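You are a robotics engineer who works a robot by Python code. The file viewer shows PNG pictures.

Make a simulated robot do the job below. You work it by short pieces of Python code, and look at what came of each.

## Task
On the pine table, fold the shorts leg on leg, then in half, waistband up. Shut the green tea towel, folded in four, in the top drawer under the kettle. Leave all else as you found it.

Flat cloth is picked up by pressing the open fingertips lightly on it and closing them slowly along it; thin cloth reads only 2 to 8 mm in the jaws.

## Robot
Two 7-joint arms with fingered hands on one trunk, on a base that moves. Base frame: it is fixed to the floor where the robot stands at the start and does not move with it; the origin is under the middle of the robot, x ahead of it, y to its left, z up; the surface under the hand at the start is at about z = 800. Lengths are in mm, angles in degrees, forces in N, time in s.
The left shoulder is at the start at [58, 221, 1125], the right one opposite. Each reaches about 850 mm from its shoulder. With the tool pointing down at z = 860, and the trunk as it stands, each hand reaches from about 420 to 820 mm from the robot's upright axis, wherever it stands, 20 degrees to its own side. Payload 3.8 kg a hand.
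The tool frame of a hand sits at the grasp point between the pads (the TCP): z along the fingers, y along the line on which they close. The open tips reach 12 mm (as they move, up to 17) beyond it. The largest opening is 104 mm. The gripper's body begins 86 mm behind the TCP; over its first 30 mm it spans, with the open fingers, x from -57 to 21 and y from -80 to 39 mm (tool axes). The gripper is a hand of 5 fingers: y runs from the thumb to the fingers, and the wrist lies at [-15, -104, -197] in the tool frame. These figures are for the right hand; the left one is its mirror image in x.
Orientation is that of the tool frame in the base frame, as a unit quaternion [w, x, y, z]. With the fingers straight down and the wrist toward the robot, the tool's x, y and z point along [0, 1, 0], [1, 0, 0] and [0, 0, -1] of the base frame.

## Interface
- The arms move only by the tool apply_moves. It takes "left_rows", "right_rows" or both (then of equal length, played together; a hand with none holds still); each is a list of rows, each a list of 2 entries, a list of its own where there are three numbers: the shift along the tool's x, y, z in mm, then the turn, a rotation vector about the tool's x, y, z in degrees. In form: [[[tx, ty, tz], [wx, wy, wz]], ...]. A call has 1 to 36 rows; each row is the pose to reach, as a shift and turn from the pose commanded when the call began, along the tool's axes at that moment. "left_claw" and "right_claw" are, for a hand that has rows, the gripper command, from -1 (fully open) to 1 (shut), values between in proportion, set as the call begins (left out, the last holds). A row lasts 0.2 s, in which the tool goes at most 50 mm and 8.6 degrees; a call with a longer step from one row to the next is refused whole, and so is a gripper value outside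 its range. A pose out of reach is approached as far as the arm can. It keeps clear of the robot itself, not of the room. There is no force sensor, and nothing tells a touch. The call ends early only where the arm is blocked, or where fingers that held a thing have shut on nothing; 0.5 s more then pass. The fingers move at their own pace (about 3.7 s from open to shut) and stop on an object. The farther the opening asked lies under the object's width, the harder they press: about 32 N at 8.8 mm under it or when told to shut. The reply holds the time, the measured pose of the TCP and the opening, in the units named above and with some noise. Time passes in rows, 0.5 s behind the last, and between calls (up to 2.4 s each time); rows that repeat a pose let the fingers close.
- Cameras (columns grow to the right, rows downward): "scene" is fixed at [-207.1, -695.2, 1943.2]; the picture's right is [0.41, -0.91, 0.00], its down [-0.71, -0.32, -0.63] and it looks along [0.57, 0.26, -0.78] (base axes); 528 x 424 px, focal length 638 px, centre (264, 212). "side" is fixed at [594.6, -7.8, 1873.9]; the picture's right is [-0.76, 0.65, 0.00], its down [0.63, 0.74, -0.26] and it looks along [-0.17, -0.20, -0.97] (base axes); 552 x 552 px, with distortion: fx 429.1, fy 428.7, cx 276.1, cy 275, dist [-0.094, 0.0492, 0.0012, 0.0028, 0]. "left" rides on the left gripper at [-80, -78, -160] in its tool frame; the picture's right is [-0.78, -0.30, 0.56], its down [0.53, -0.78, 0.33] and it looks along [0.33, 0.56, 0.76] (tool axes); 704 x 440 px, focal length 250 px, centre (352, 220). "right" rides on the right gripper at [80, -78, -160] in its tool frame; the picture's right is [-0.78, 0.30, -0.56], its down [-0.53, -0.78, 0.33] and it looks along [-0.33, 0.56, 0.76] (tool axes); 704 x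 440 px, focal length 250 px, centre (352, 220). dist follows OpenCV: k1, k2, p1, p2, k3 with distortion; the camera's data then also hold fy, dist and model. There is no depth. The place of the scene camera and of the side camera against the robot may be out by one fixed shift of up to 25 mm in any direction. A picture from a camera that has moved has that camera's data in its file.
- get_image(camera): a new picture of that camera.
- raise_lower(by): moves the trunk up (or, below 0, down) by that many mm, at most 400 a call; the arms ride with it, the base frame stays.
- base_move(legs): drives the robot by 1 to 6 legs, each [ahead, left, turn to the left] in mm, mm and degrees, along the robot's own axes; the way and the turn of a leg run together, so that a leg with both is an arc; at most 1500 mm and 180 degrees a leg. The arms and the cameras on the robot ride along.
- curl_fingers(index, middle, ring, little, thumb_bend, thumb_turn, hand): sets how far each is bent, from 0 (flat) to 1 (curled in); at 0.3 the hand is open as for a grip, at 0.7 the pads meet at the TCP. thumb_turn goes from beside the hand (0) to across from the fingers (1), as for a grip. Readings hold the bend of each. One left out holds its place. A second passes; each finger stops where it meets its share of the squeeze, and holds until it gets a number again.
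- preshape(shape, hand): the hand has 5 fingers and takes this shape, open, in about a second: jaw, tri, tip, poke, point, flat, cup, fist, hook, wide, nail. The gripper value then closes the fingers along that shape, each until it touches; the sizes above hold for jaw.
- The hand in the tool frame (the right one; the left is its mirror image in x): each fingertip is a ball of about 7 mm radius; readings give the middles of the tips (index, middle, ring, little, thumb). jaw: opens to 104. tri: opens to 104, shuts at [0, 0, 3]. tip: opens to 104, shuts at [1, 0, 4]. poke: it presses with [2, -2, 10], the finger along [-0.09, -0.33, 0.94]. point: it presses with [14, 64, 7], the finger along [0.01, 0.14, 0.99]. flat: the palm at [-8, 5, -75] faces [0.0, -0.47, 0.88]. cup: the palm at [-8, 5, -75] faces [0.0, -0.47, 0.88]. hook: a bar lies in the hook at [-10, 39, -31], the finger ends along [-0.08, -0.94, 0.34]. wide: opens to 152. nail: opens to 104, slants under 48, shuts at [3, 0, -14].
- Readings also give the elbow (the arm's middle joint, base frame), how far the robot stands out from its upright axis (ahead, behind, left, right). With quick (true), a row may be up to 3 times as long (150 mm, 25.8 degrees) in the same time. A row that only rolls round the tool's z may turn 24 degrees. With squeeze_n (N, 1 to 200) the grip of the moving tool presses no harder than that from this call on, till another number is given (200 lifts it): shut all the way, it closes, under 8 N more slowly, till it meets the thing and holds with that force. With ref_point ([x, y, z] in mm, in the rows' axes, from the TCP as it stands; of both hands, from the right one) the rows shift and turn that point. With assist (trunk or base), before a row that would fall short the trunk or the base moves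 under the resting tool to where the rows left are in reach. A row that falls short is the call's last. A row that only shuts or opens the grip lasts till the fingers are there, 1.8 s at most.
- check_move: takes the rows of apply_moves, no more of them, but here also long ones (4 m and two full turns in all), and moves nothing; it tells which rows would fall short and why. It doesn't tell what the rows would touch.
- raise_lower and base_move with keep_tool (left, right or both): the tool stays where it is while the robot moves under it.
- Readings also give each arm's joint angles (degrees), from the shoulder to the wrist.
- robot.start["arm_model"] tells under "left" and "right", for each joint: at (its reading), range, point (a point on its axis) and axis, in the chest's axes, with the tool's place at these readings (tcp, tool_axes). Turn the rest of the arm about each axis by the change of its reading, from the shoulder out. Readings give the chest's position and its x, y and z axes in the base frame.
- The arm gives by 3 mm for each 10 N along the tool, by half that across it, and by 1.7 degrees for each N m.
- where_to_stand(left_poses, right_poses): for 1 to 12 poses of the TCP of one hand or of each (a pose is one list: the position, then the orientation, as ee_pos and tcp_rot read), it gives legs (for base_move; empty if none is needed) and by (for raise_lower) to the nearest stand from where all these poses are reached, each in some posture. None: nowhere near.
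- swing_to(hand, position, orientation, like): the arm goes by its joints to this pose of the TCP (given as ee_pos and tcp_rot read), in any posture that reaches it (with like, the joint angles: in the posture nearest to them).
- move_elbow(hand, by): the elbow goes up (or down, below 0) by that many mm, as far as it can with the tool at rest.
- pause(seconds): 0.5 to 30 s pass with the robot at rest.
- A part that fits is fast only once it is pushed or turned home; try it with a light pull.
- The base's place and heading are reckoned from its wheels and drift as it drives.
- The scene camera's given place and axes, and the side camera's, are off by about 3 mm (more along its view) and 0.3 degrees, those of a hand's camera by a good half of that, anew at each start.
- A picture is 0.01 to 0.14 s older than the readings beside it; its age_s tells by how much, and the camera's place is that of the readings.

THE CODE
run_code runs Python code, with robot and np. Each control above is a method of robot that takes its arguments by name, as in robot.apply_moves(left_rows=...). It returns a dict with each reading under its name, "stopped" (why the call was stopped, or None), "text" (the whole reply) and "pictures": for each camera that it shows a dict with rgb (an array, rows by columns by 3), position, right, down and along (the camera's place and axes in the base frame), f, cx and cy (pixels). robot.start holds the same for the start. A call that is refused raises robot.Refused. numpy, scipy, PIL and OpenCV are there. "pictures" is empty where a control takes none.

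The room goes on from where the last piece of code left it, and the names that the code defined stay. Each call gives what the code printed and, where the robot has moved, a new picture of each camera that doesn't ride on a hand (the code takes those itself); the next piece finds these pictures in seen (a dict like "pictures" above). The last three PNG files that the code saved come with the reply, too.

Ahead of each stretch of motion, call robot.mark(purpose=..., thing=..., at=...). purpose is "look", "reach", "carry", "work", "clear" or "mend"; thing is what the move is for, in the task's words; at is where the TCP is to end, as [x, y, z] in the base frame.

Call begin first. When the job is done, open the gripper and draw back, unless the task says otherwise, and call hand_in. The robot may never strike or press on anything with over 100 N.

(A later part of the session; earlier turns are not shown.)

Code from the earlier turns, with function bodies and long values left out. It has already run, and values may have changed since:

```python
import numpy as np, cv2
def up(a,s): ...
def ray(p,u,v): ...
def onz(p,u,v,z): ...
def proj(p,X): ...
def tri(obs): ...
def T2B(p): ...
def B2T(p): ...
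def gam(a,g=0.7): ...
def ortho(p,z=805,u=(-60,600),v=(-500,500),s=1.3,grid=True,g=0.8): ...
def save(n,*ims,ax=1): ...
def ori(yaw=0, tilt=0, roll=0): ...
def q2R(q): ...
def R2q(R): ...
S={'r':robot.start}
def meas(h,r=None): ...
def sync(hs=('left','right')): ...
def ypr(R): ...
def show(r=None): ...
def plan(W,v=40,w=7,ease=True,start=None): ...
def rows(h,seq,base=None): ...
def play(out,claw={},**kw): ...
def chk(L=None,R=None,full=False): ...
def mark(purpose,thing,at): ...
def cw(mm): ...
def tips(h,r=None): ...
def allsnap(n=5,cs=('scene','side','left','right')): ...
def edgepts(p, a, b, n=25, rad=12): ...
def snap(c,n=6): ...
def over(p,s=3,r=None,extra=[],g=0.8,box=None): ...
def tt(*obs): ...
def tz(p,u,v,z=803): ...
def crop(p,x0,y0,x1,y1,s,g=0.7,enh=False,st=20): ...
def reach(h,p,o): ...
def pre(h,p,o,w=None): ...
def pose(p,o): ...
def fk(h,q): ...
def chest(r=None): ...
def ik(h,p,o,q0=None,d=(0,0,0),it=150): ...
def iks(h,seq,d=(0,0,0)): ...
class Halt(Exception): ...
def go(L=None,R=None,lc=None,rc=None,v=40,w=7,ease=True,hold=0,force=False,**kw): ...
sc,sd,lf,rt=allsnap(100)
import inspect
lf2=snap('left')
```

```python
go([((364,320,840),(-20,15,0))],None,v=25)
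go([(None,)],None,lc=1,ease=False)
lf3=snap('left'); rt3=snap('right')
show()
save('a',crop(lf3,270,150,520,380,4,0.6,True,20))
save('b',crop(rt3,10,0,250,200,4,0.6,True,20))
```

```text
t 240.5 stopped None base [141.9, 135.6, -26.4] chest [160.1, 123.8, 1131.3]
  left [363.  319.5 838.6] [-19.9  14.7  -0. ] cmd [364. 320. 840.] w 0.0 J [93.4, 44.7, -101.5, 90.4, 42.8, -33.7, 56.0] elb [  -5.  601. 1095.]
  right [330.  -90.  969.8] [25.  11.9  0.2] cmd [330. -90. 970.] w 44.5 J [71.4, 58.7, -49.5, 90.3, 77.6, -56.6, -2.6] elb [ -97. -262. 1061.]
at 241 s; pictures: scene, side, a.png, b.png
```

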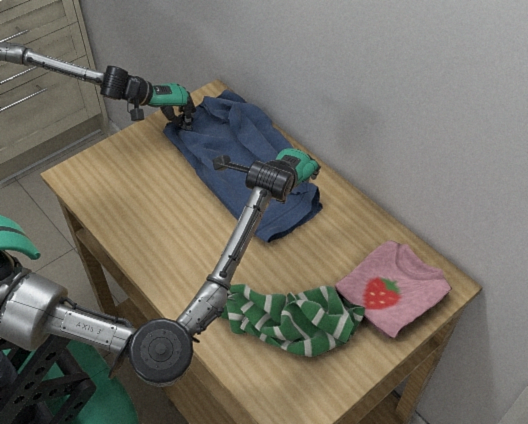

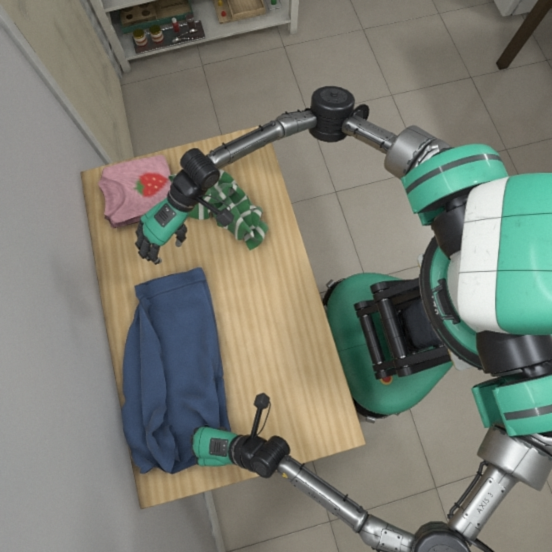

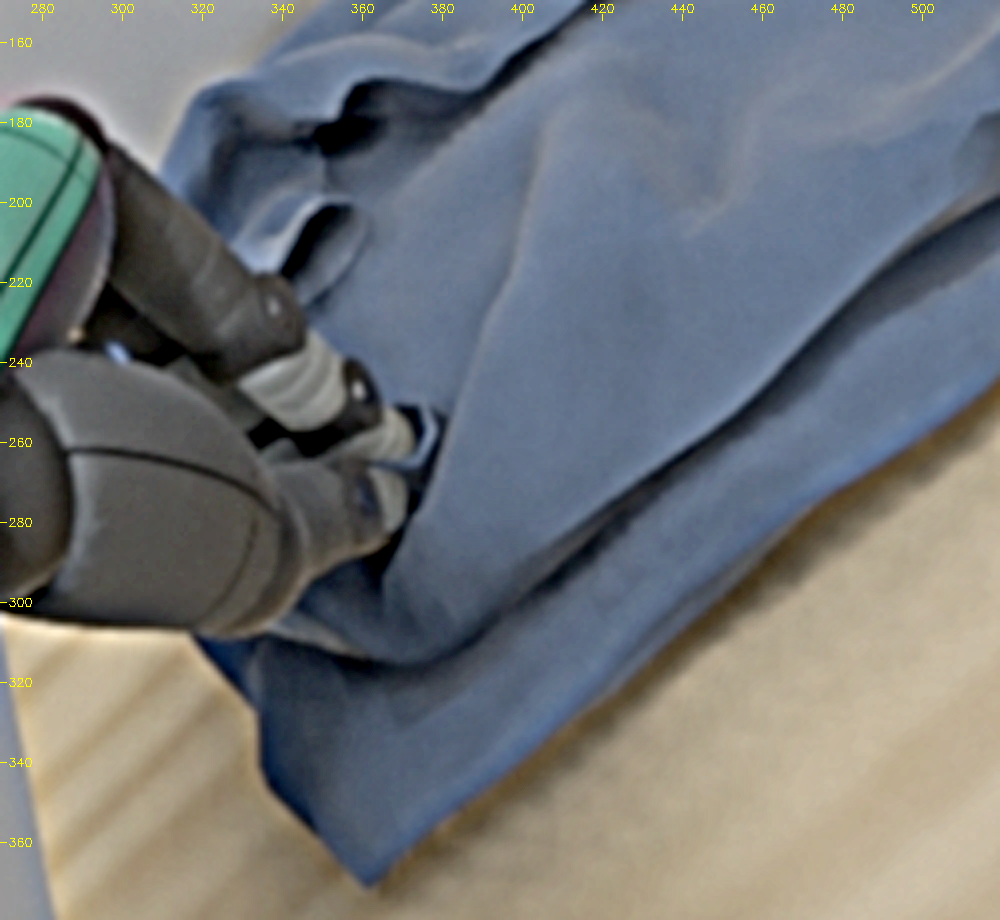

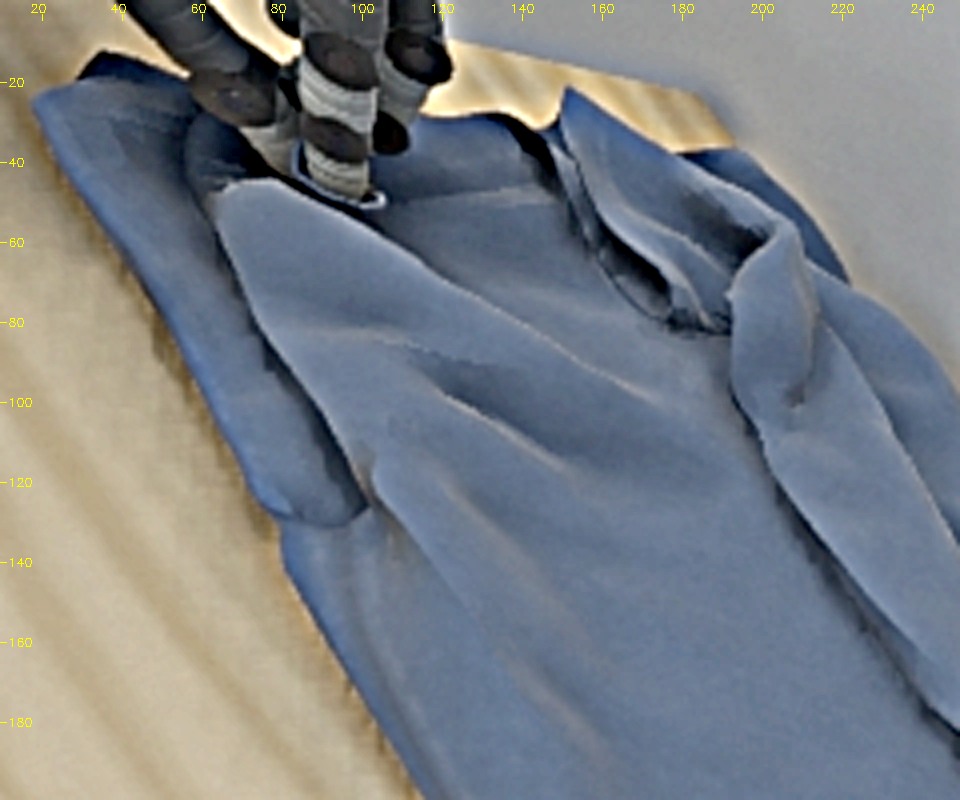

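```python
mark('work','smooth the top leg of the shorts',(328,362,832))
go([((348,338,858),(-32,28,0)),((328,362,832),(-45,42,0))],None,v=25)
lf3=snap('left'); rt3=snap('right')
show()
save('a',crop(lf3,270,100,560,380,3.5,0.6,True,20))
save('b',crop(rt3,0,0,250,200,4,0.6,True,20))
```

```text
t 242.5 stopped None base [141.9, 135.6, -26.4] chest [160.1, 123.7, 1131.3]
  left [327.3 361.7 831. ] [-44.8  41.7  -0. ] cmd [328. 362. 832.] w 0.0 J [68.2, 59.9, -84.3, 88.1, 23.0, 16.1, 47.7] elb [ -81.  656. 1038.]
  right [330.1 -90.1 969.8] [25.  11.9  0.2] cmd [330. -90. 970.] w 44.5 J [71.4, 58.7, -49.5, 90.4, 77.6, -56.6, -2.6] elb [ -97. -262. 1061.]
at 243 s; pictures: scene, side, a.png, b.png
```

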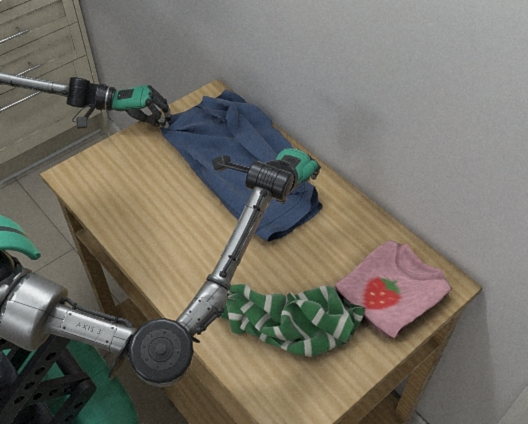

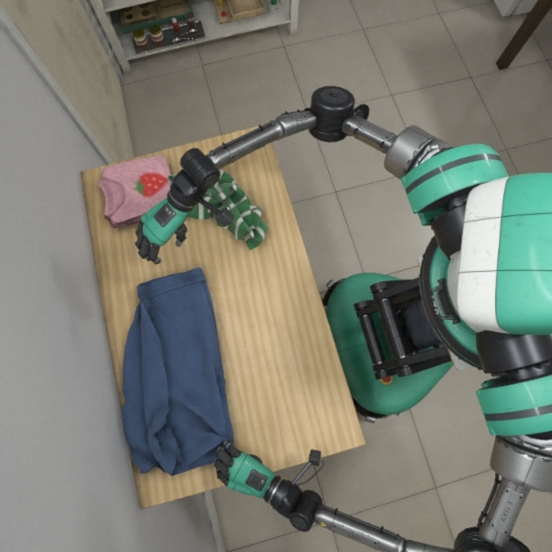

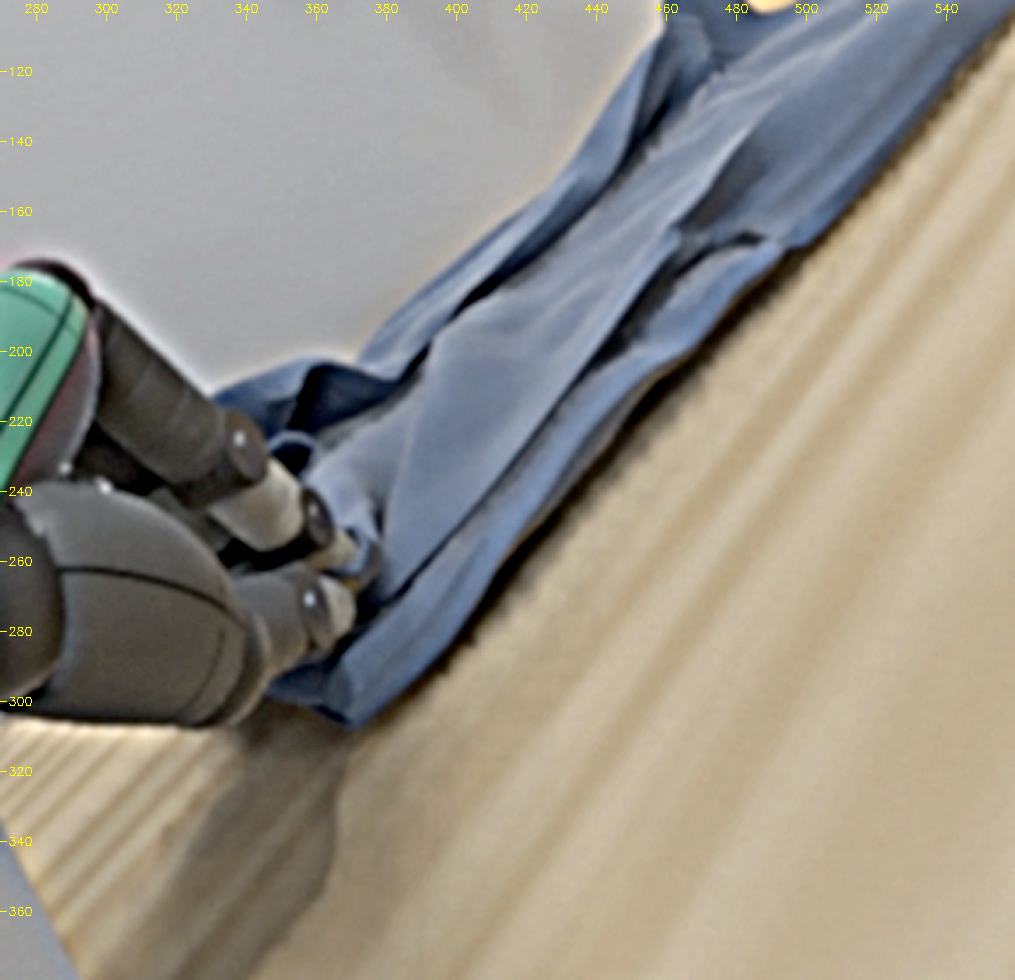

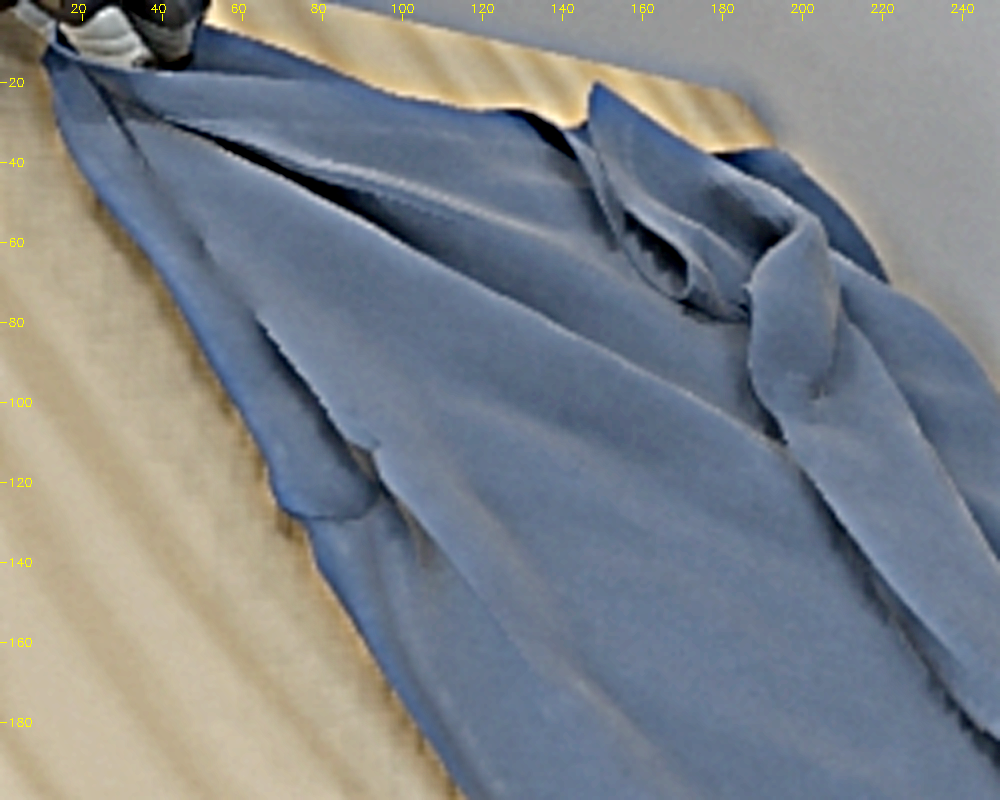

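```python
mark('clear','inner hem corner of the shorts',(305,385,860))
go([((327,363,836),(-45,42,0))],None,lc=cw(32),ease=False,hold=3)
go([((308,382,858),(-45,42,0)),((330,370,905),(-38,38,0))],None,v=30)
mark('reach','outer hem corner and side seam of the shorts',(425,300,885))
go([((420,305,890),(-25,30,0))],[((410,105,900),(22,30,0))],lc=cw(45),v=40)
sc,sd,lf,rt=allsnap(5)
show()
save('a',over(lf,2.5,box=(220,60,640,420)))
save('b',over(rt,2.5,box=(60,60,480,420)))
save('c',ortho(sd,812,u=(250,590),v=(-120,430),s=2.2,g=0.55))
```

```text
t 247.3 stopped None base [141.9, 135.6, -26.4] chest [160.2, 123.7, 1130.9]
  left [419.4 304.5 889.1] [-24.8  29.7  -0.1] cmd [420. 305. 890.] w 44.8 J [92.0, 42.5, -98.2, 82.7, 27.7, -19.4, 64.1] elb [1.000e+00 5.920e+02 1.089e+03]
  right [409.8 105.  900. ] [21.9 30.1  0.4] cmd [410. 105. 900.] w 44.5 J [63.3, 32.2, -54.8, 83.5, 32.8, -34.9, 27.8] elb [ -34. -160.  985.]
at 247 s; pictures: scene, side, a.png, b.png, c.png
```

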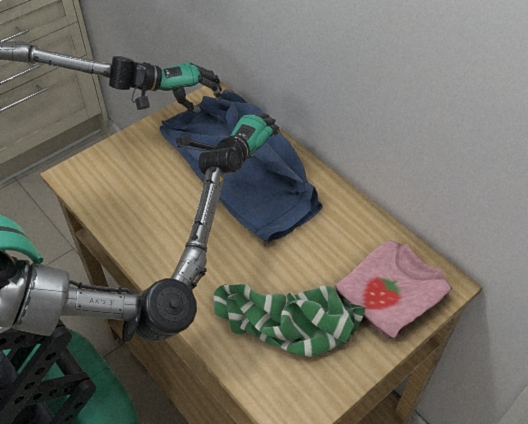

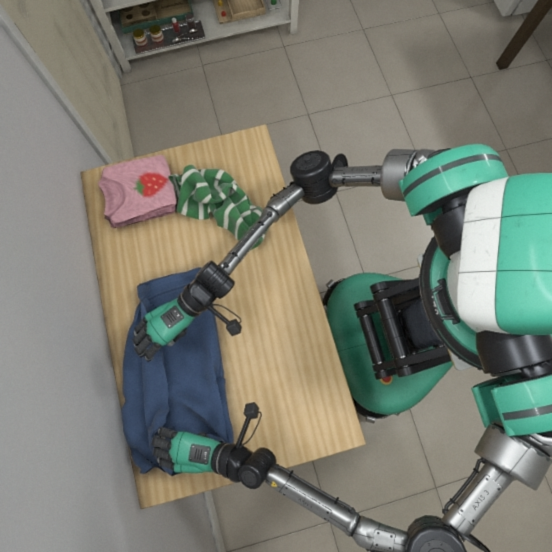

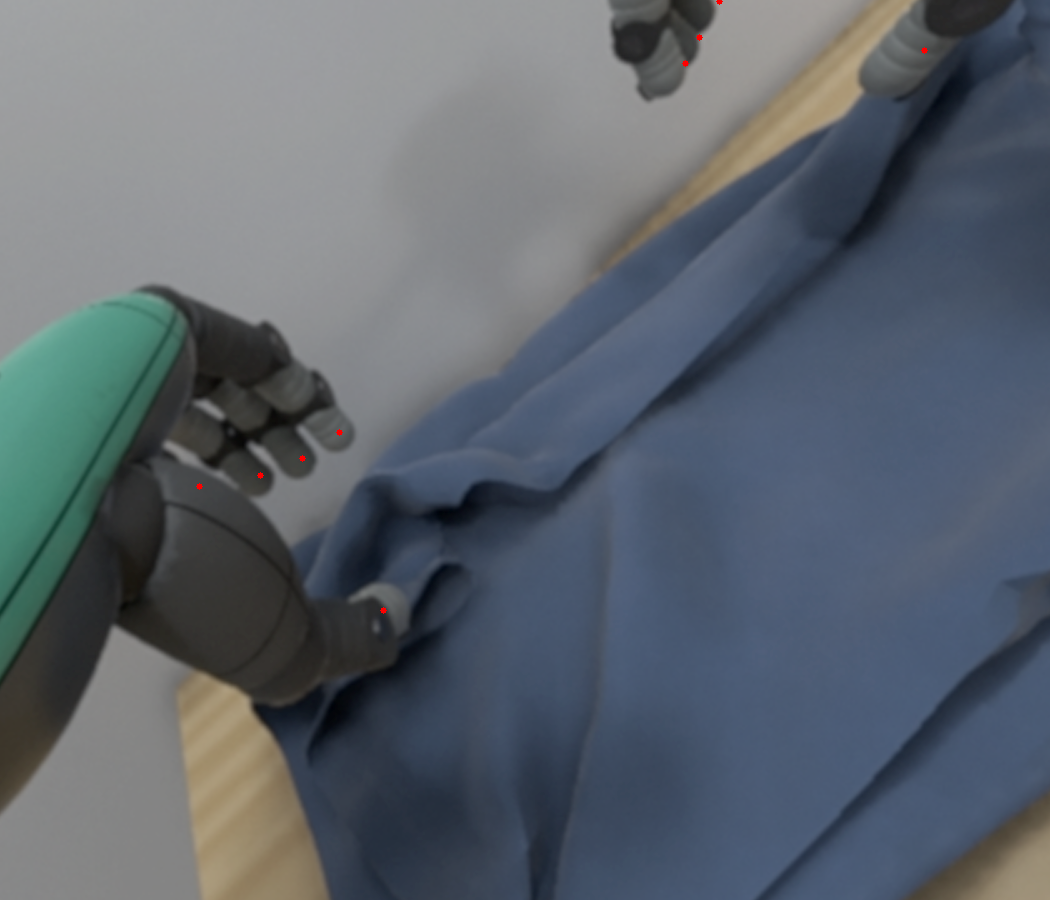

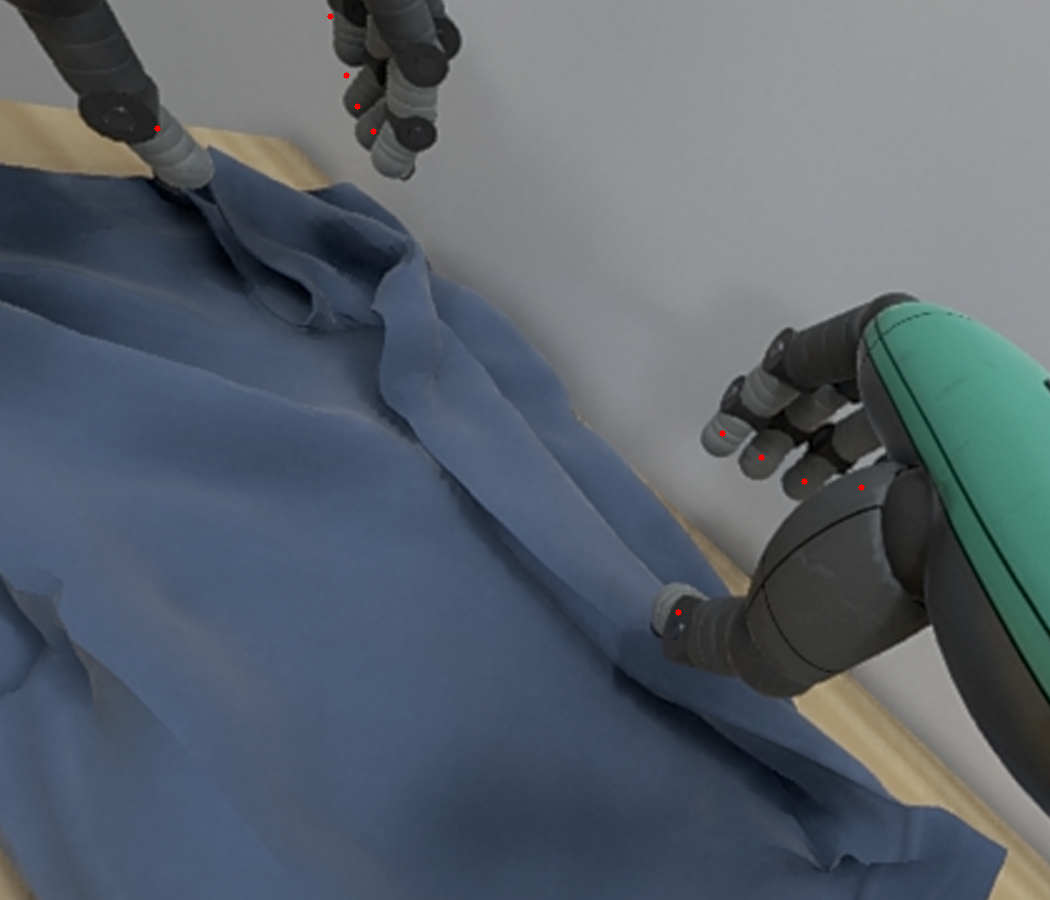

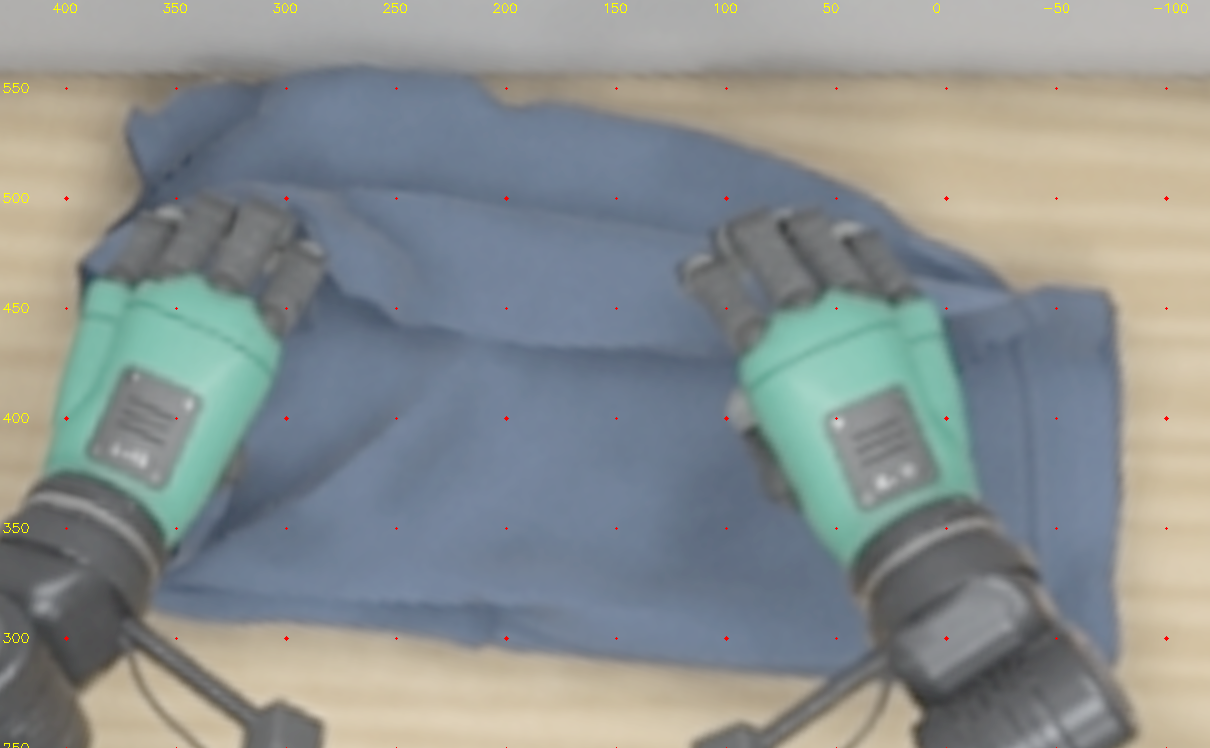

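```python
print('loop',tt((lf3,353,224),(lf,400,284.8)))
print('kink',tt((lf,558,156),(rt,306,327)))
print('loop R',tt((lf,404,287),(rt,184,181)),tt((rt3,171,71),(rt,184,181)))
print('ridge',tt((lf,442,256),(rt,213,218)),tt((rt3,190,98),(rt,213,218)))
for uv in [(306,327),(280,303),(260,280),(236,248)]:
    print(uv,[tz(rt,*uv,z).round(0) for z in (808,816,824)])
save('a',crop(lf,320,220,470,380,6,0.6,True,10))
save('b',crop(rt,120,100,260,240,7,0.6,True,10))
print(tips('left'),tips('right'))
```

```text
loop (array([440. , 291.6, 830.2]), [0.1, 0.1])
kink (array([434.2,  87.7, 804.3]), [1.6, 1.6])
loop R (array([455.5, 289.9, 811.6]), [0.2, 0.2]) (array([451.1, 286.2, 814.6]), [1.0, 1.0])
ridge (array([453.5, 239.2, 804.9]), [0.7, 0.7]) (array([449.9, 237.4, 808.3]), [0.7, 0.7])
(306, 327) [array([428.,  89., 808.]), array([421.,  90., 816.]), array([413.,  91., 824.])]
(280, 303) [array([428., 123., 808.]), array([420., 123., 816.]), array([412., 123., 824.])]
(260, 280) [array([432., 153., 808.]), array([424., 152., 816.]), array([416., 151., 824.])]
(236, 248) [array([441., 195., 808.]), array([432., 192., 816.]), array([424., 189., 824.])]
[[ 853.64451766 -102.32208234  899.91702249]
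 [ 865.98235853  -91.36129076  899.69627191]
 [ 877.42632421  -80.57629411  903.48302471]
 [ 886.38175955  -65.77114527  915.65462056]
 [ 824.11099767  -58.43756287  871.9633081 ]] [[ 775.74990122 -250.13089362  911.09903896]
 [ 775.35985178 -267.23250367  911.32881074]
 [ 771.94857622 -284.01404301  914.19292256]
 [ 767.02398558 -298.48394443  926.42486272]
 [ 723.07141219 -253.67582925  882.32560981]]
at 247 s; pictures: a.png, b.png
```

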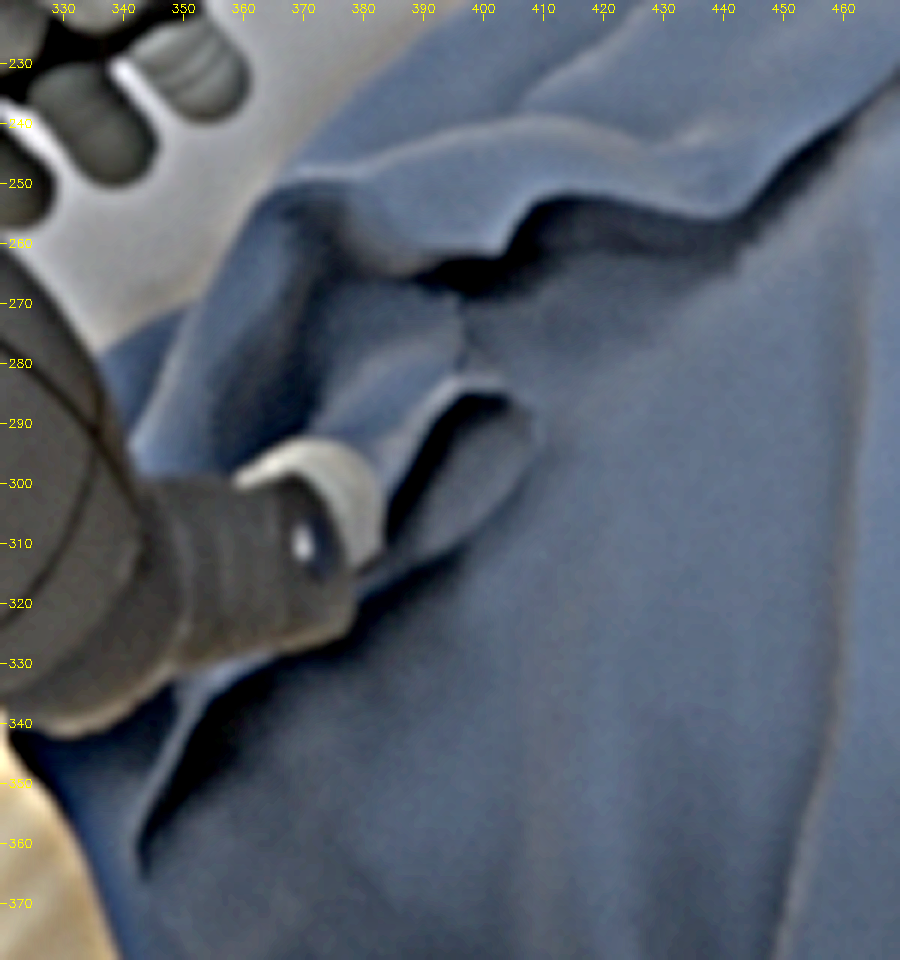

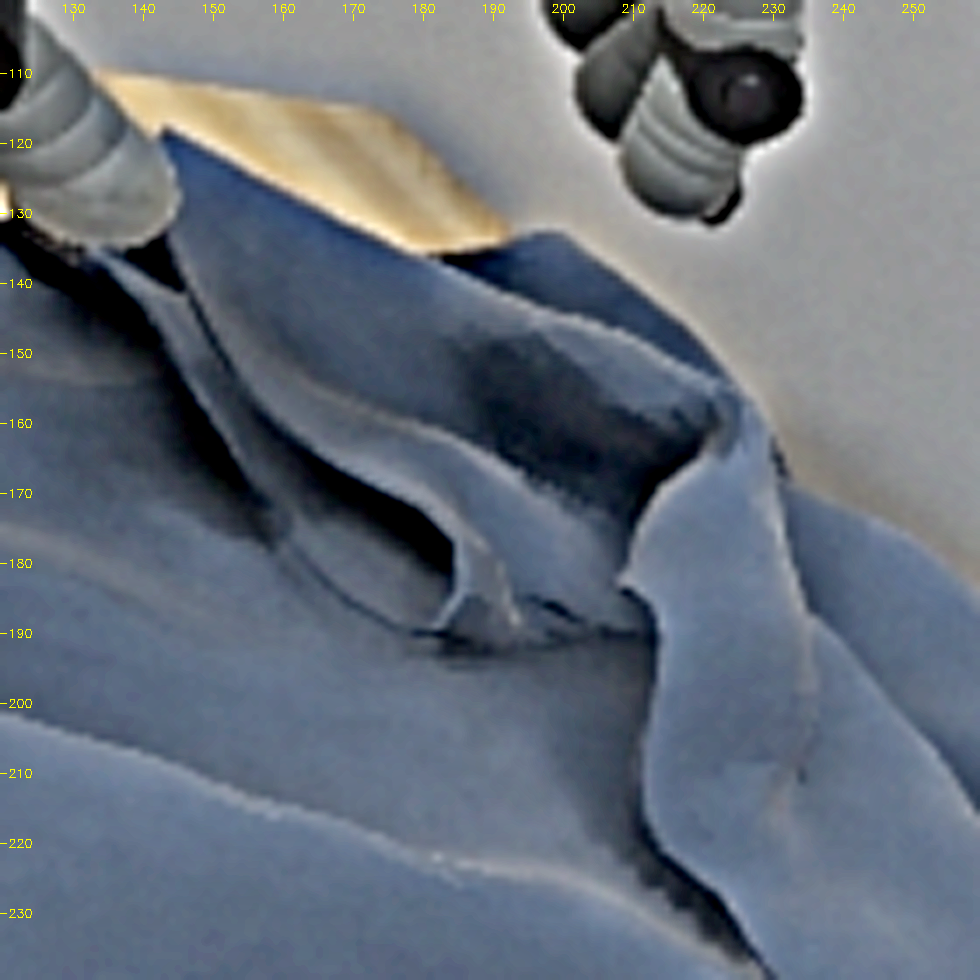

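```python
mark('reach','outer hem corner and side seam of the shorts',(450,300,832))
r=robot.base_move(legs=[[38,0,0]]); S['r']=r; sync(); show()
go([((449,301,846),(-25,28,0))],[((436,122,846),(15,15,0))],lc=cw(33),rc=cw(36),v=20)
sc,sd,lf,rt=allsnap(5)
show()
save('a',over(lf,4,box=(270,150,500,380),extra=[(440,292,830)]))
save('b',over(rt,4,box=(200,150,430,380),extra=[(428,123,808),(432,153,808),(428,89,808)]))
print(np.array([B2T(t) for t in tips('left')]).round(0),np.array([B2T(t) for t in tips('right')]).round(0))
```

```text
t 250.2 stopped stopped in leg 1: the robot was blocked (the scanner: something stands in the base's way); the commanded pose is now the measured one base [170.2, 116.9, -26.4] chest [187.2, 110.2, 1130.9]
  left [449.5 303.7 888.8] [-24.8  29.7  -0.1] cmd [449.5 303.7 888.8] w 44.8 J [92.0, 42.5, -98.1, 82.7, 27.6, -19.4, 64.2] elb [  31.  591. 1089.]
  right [439.8 104.  899.8] [21.9 30.1  0.4] cmd [439.8 104.  899.8] w 44.5 J [63.3, 32.2, -54.8, 83.6, 32.8, -34.9, 27.8] elb [  -4. -162.  984.]
t 251.7 stopped None base [170.2, 116.9, -26.4] chest [187.3, 110.4, 1130.9]
  left [449.2 301.3 845.8] [-25.   28.3   0.1] cmd [449. 301. 846.] w 32.5 J [86.2, 40.1, -96.0, 78.6, 23.6, -18.0, 64.8] elb [  34.  580. 1066.]
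  right [435.7 122.5 845.8] [15.1 14.8 -0.1] cmd [436. 122. 846.] w 34.6 J [66.8, 22.4, -57.5, 73.4, 31.8, -50.3, 30.7] elb [  21. -115.  986.]
[[467. 286. 853.]
 [474. 301. 854.]
 [480. 317. 856.]
 [483. 333. 869.]
 [431. 309. 831.]] [[458. 134. 848.]
 [463. 117. 848.]
 [467. 103. 852.]
 [469.  88. 865.]
 [412. 116. 837.]]
at 252 s; pictures: scene, side, a.png, b.png
```

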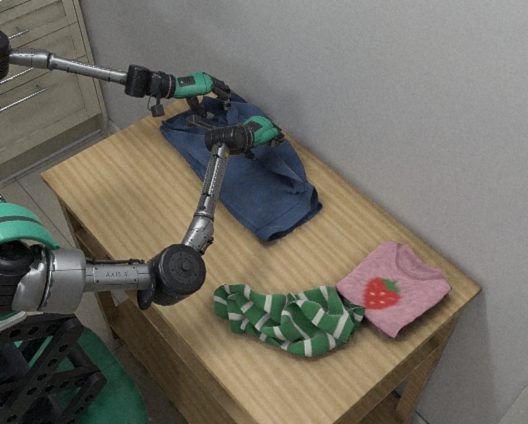

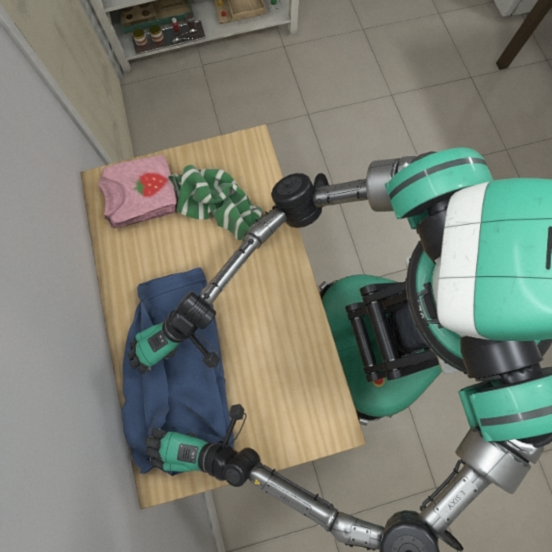

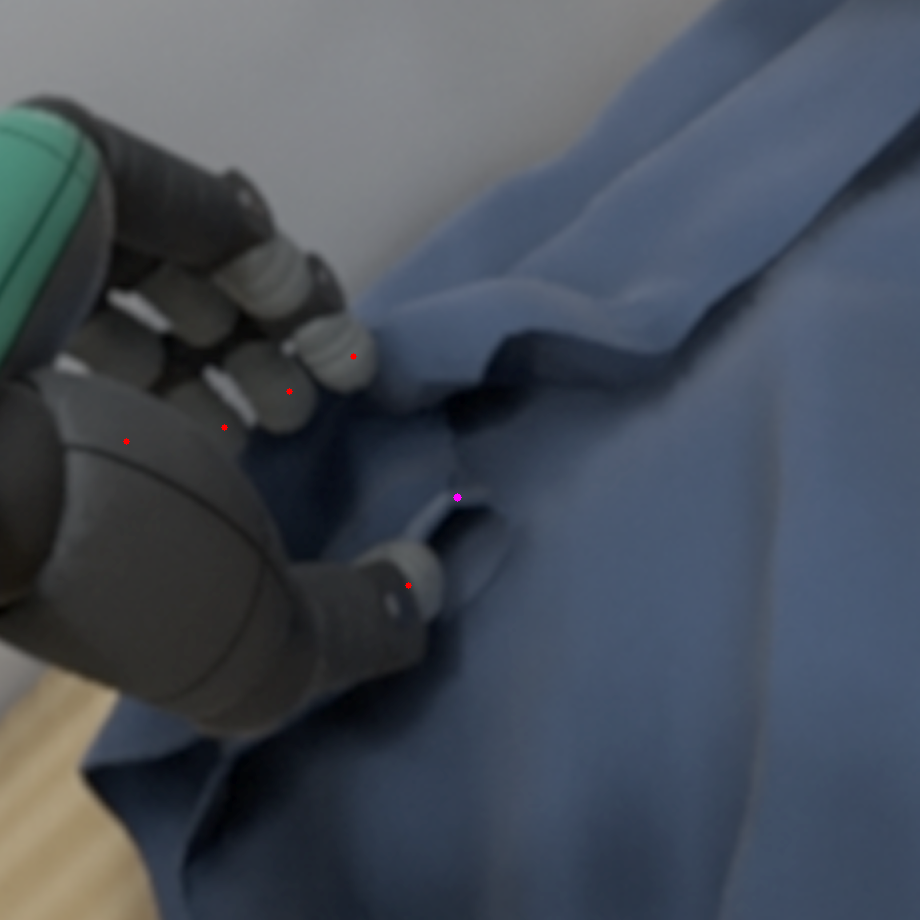

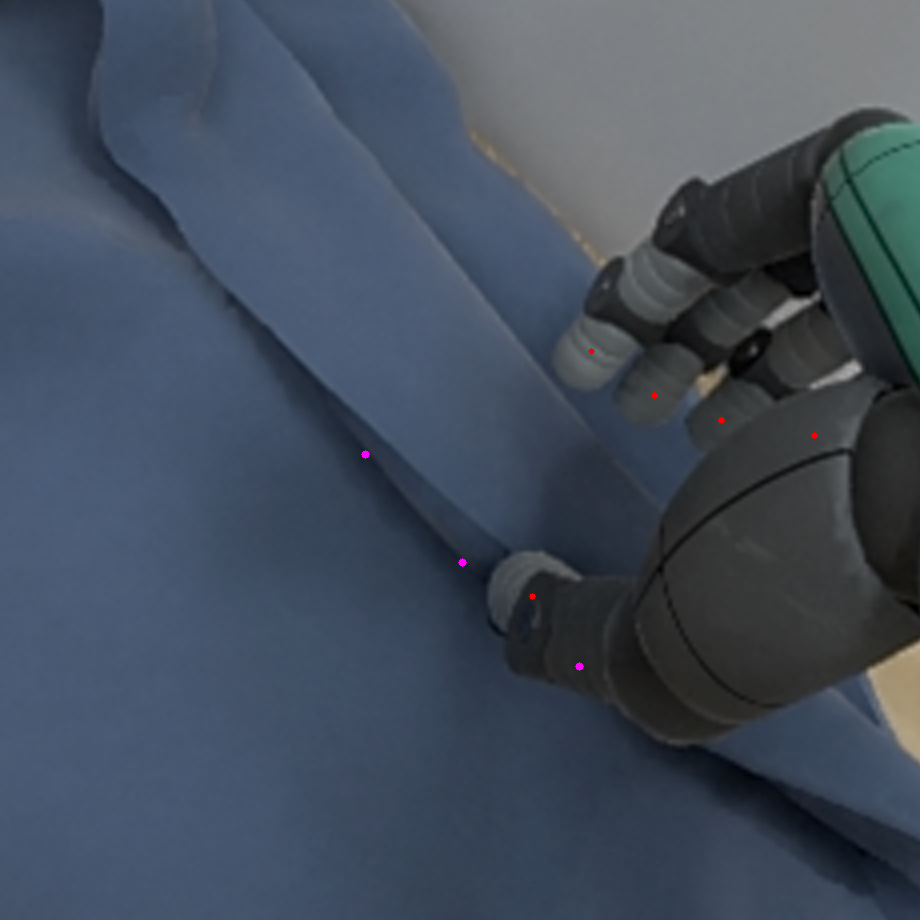

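```python
go([((449,299,831),(-25,28,0))],[((436,122,825),(15,15,0))],v=15)
go([((457,296,823),(-25,28,0))],[((440,123,820),(15,15,0))],lc=1,rc=1,v=1.7,ease=False,hold=1)
sc,sd,lf,rt=allsnap(5)
show()
save('a',over(lf,4,box=(270,150,500,380)))
save('b',over(rt,4,box=(200,150,430,380)))
```

```text
t 255.5 stopped None base [170.2, 116.9, -26.4] chest [187.0, 110.3, 1130.9]
  left [456.5 296.2 823.3] [-25.   28.3   0.2] cmd [457. 296. 823.] w 0.0 J [82.7, 37.0, -94.0, 73.6, 20.9, -16.1, 65.1] elb [  38.  567. 1050.]
  right [439.9 123.2 820.4] [15.1 14.8 -0.1] cmd [440. 123. 820.] w 0.0 J [65.4, 20.8, -57.9, 69.6, 30.5, -46.8, 30.2] elb [  20. -108.  979.]
at 259 s; pictures: scene, side, a.png, b.png
```

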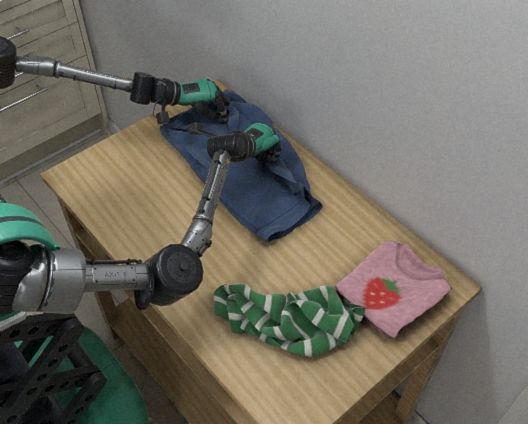

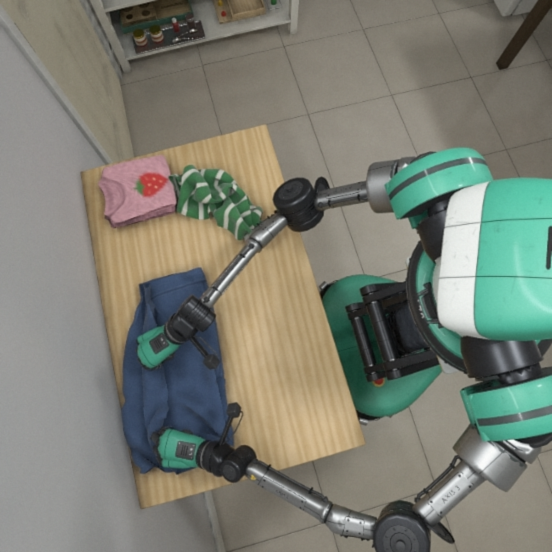

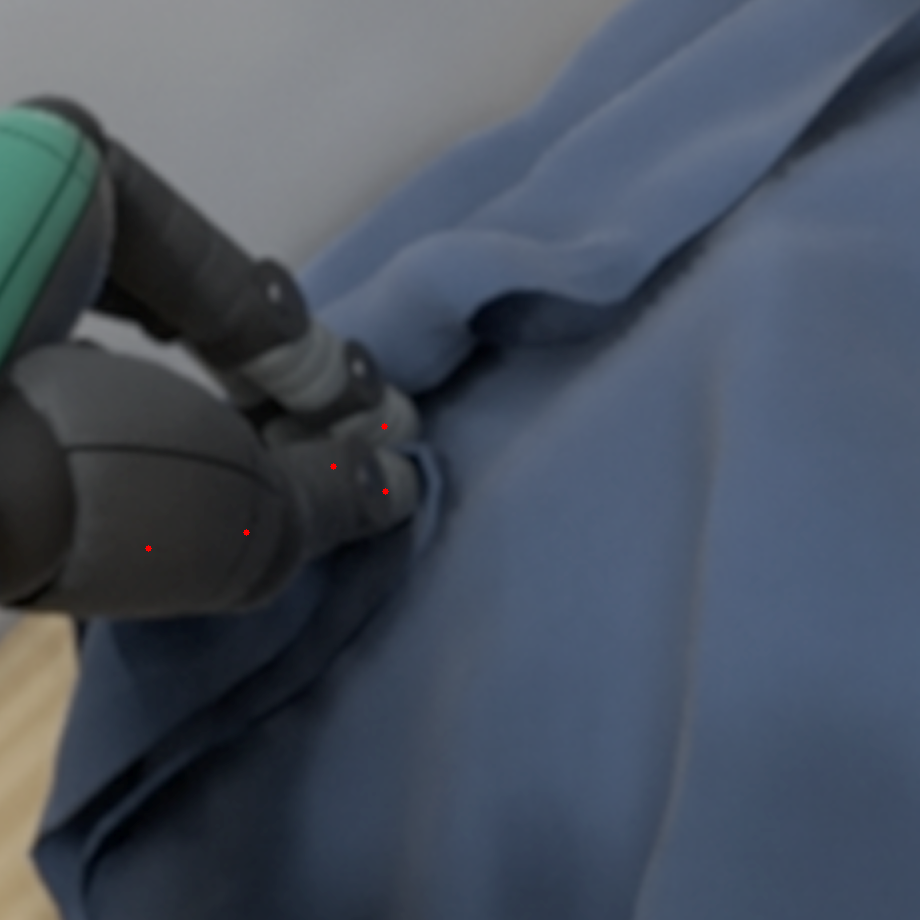

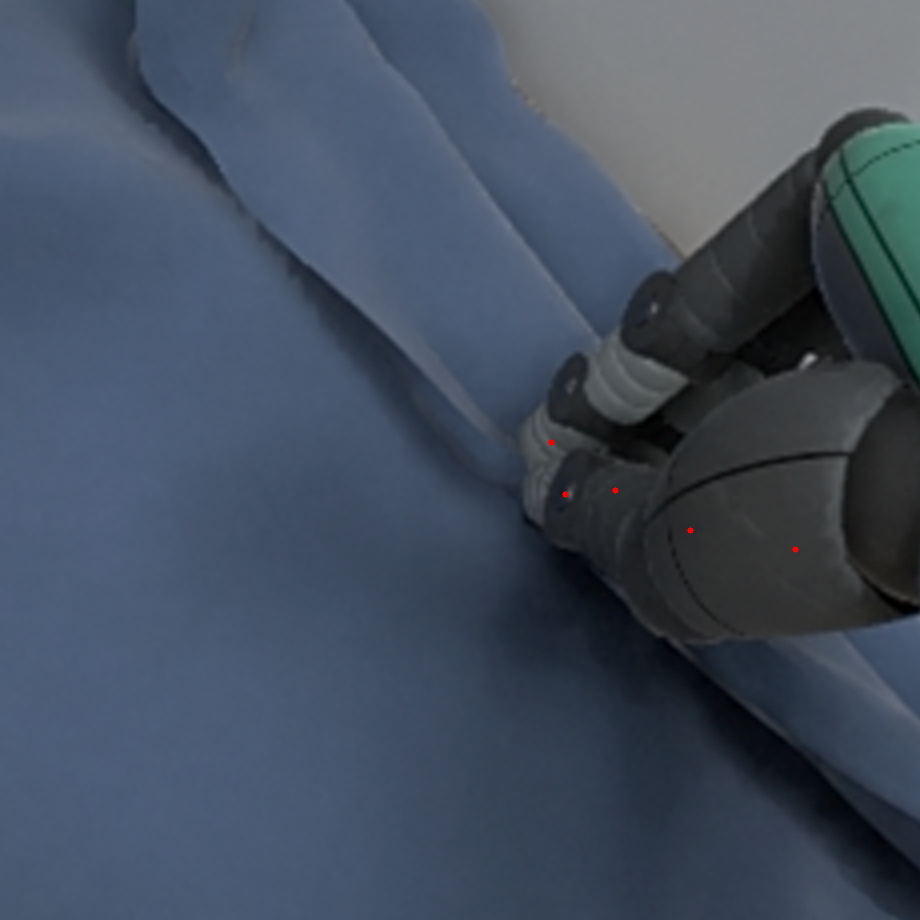

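```python
mark('work','smooth the top leg of the shorts',(530,360,835))
go([((475,312,858),(-25,30,0))],[((458,122,846),(15,22,0))],v=18)
sc,sd,lf,rt=allsnap(5)
show()
save('a',over(lf,3,box=(230,80,580,400)))
save('b',over(rt,3,box=(120,80,470,400)))
```

```text
t 260.5 stopped None base [170.2, 116.8, -26.4] chest [187.3, 110.2, 1130.8]
  left [475.1 312.1 857.9] [-25.2  29.8   0.2] cmd [475. 312. 858.] w 0.0 J [88.8, 37.8, -98.2, 72.0, 27.8, -13.0, 62.4] elb [  42.  571. 1074.]
  right [458.6 122.6 845.2] [15.3 21.8 -0.2] cmd [458. 122. 846.] w 0.0 J [64.9, 21.2, -56.3, 70.4, 25.9, -41.5, 32.2] elb [  18. -110.  978.]
at 261 s; pictures: scene, side, a.png, b.png
```

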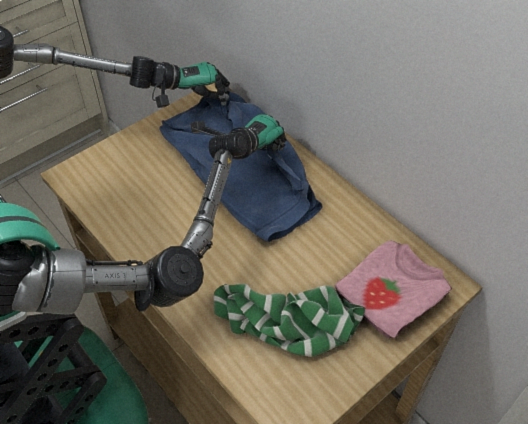

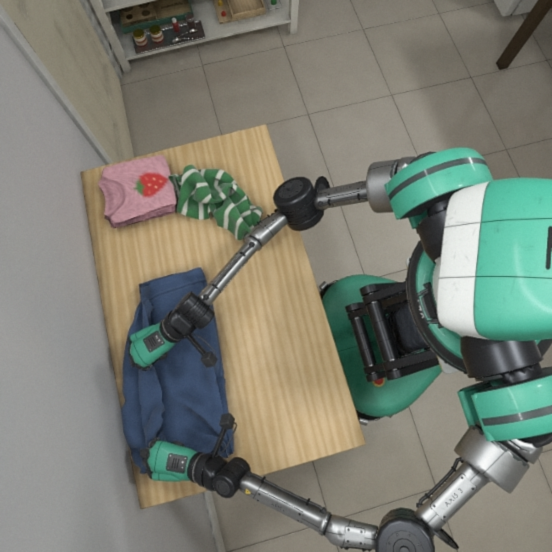

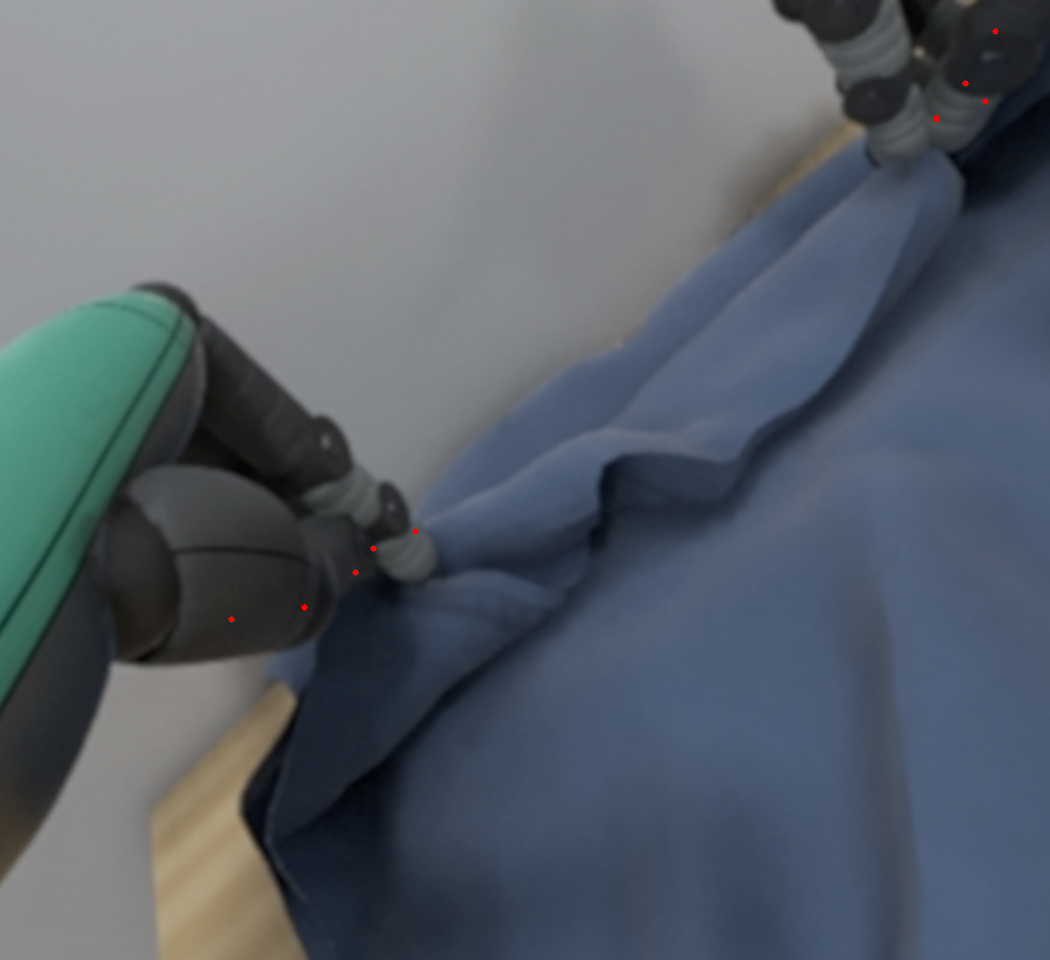

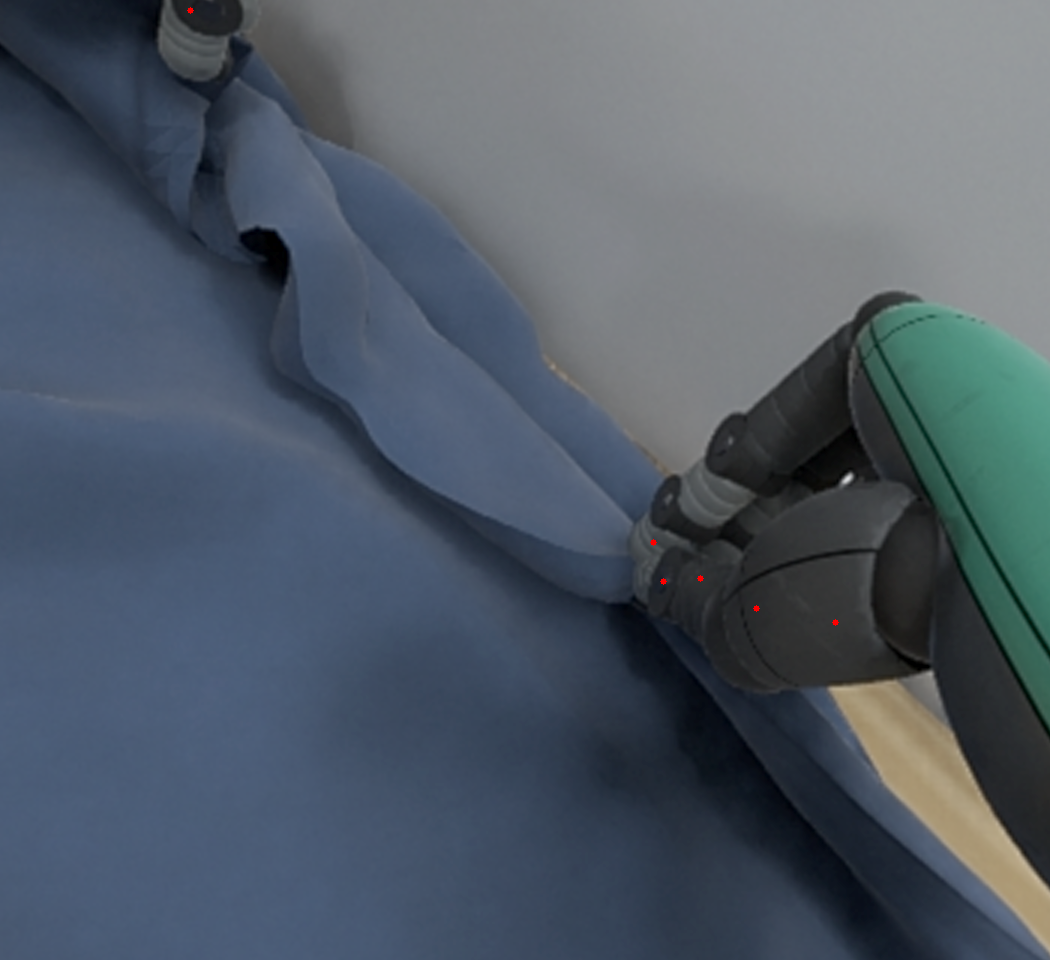

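```python
go([((500,335,865),(-25,33,0)),((528,358,838),(-25,36,0))],[((490,120,853),(15,30,0)),((522,116,830),(15,37,0))],v=22)
sc,sd,lf,rt=allsnap(5)
show()
save('a',over(lf,2.5,box=(230,40,650,420)))
save('b',over(rt,2.5,box=(60,40,480,420)))
save('c',ortho(sd,812,u=(250,590),v=(-120,430),s=2.2,g=0.55))
```

```text
t 262.6 stopped None base [170.2, 116.9, -26.4] chest [187.0, 110.3, 1130.9]
  left [528.6 357.5 838.9] [-24.9  36.   -0.1] cmd [528. 358. 838.] w 0.0 J [83.4, 30.2, -95.4, 48.0, 27.4, 4.9, 59.8] elb [  53.  536. 1047.]
  right [522.4 116.9 829.7] [15.  36.6  0.2] cmd [522. 116. 830.] w 0.0 J [63.7, 11.8, -51.1, 48.3, 10.4, -15.0, 36.3] elb [ 26. -64. 969.]
at 263 s; pictures: scene, side, a.png, b.png, c.png
```

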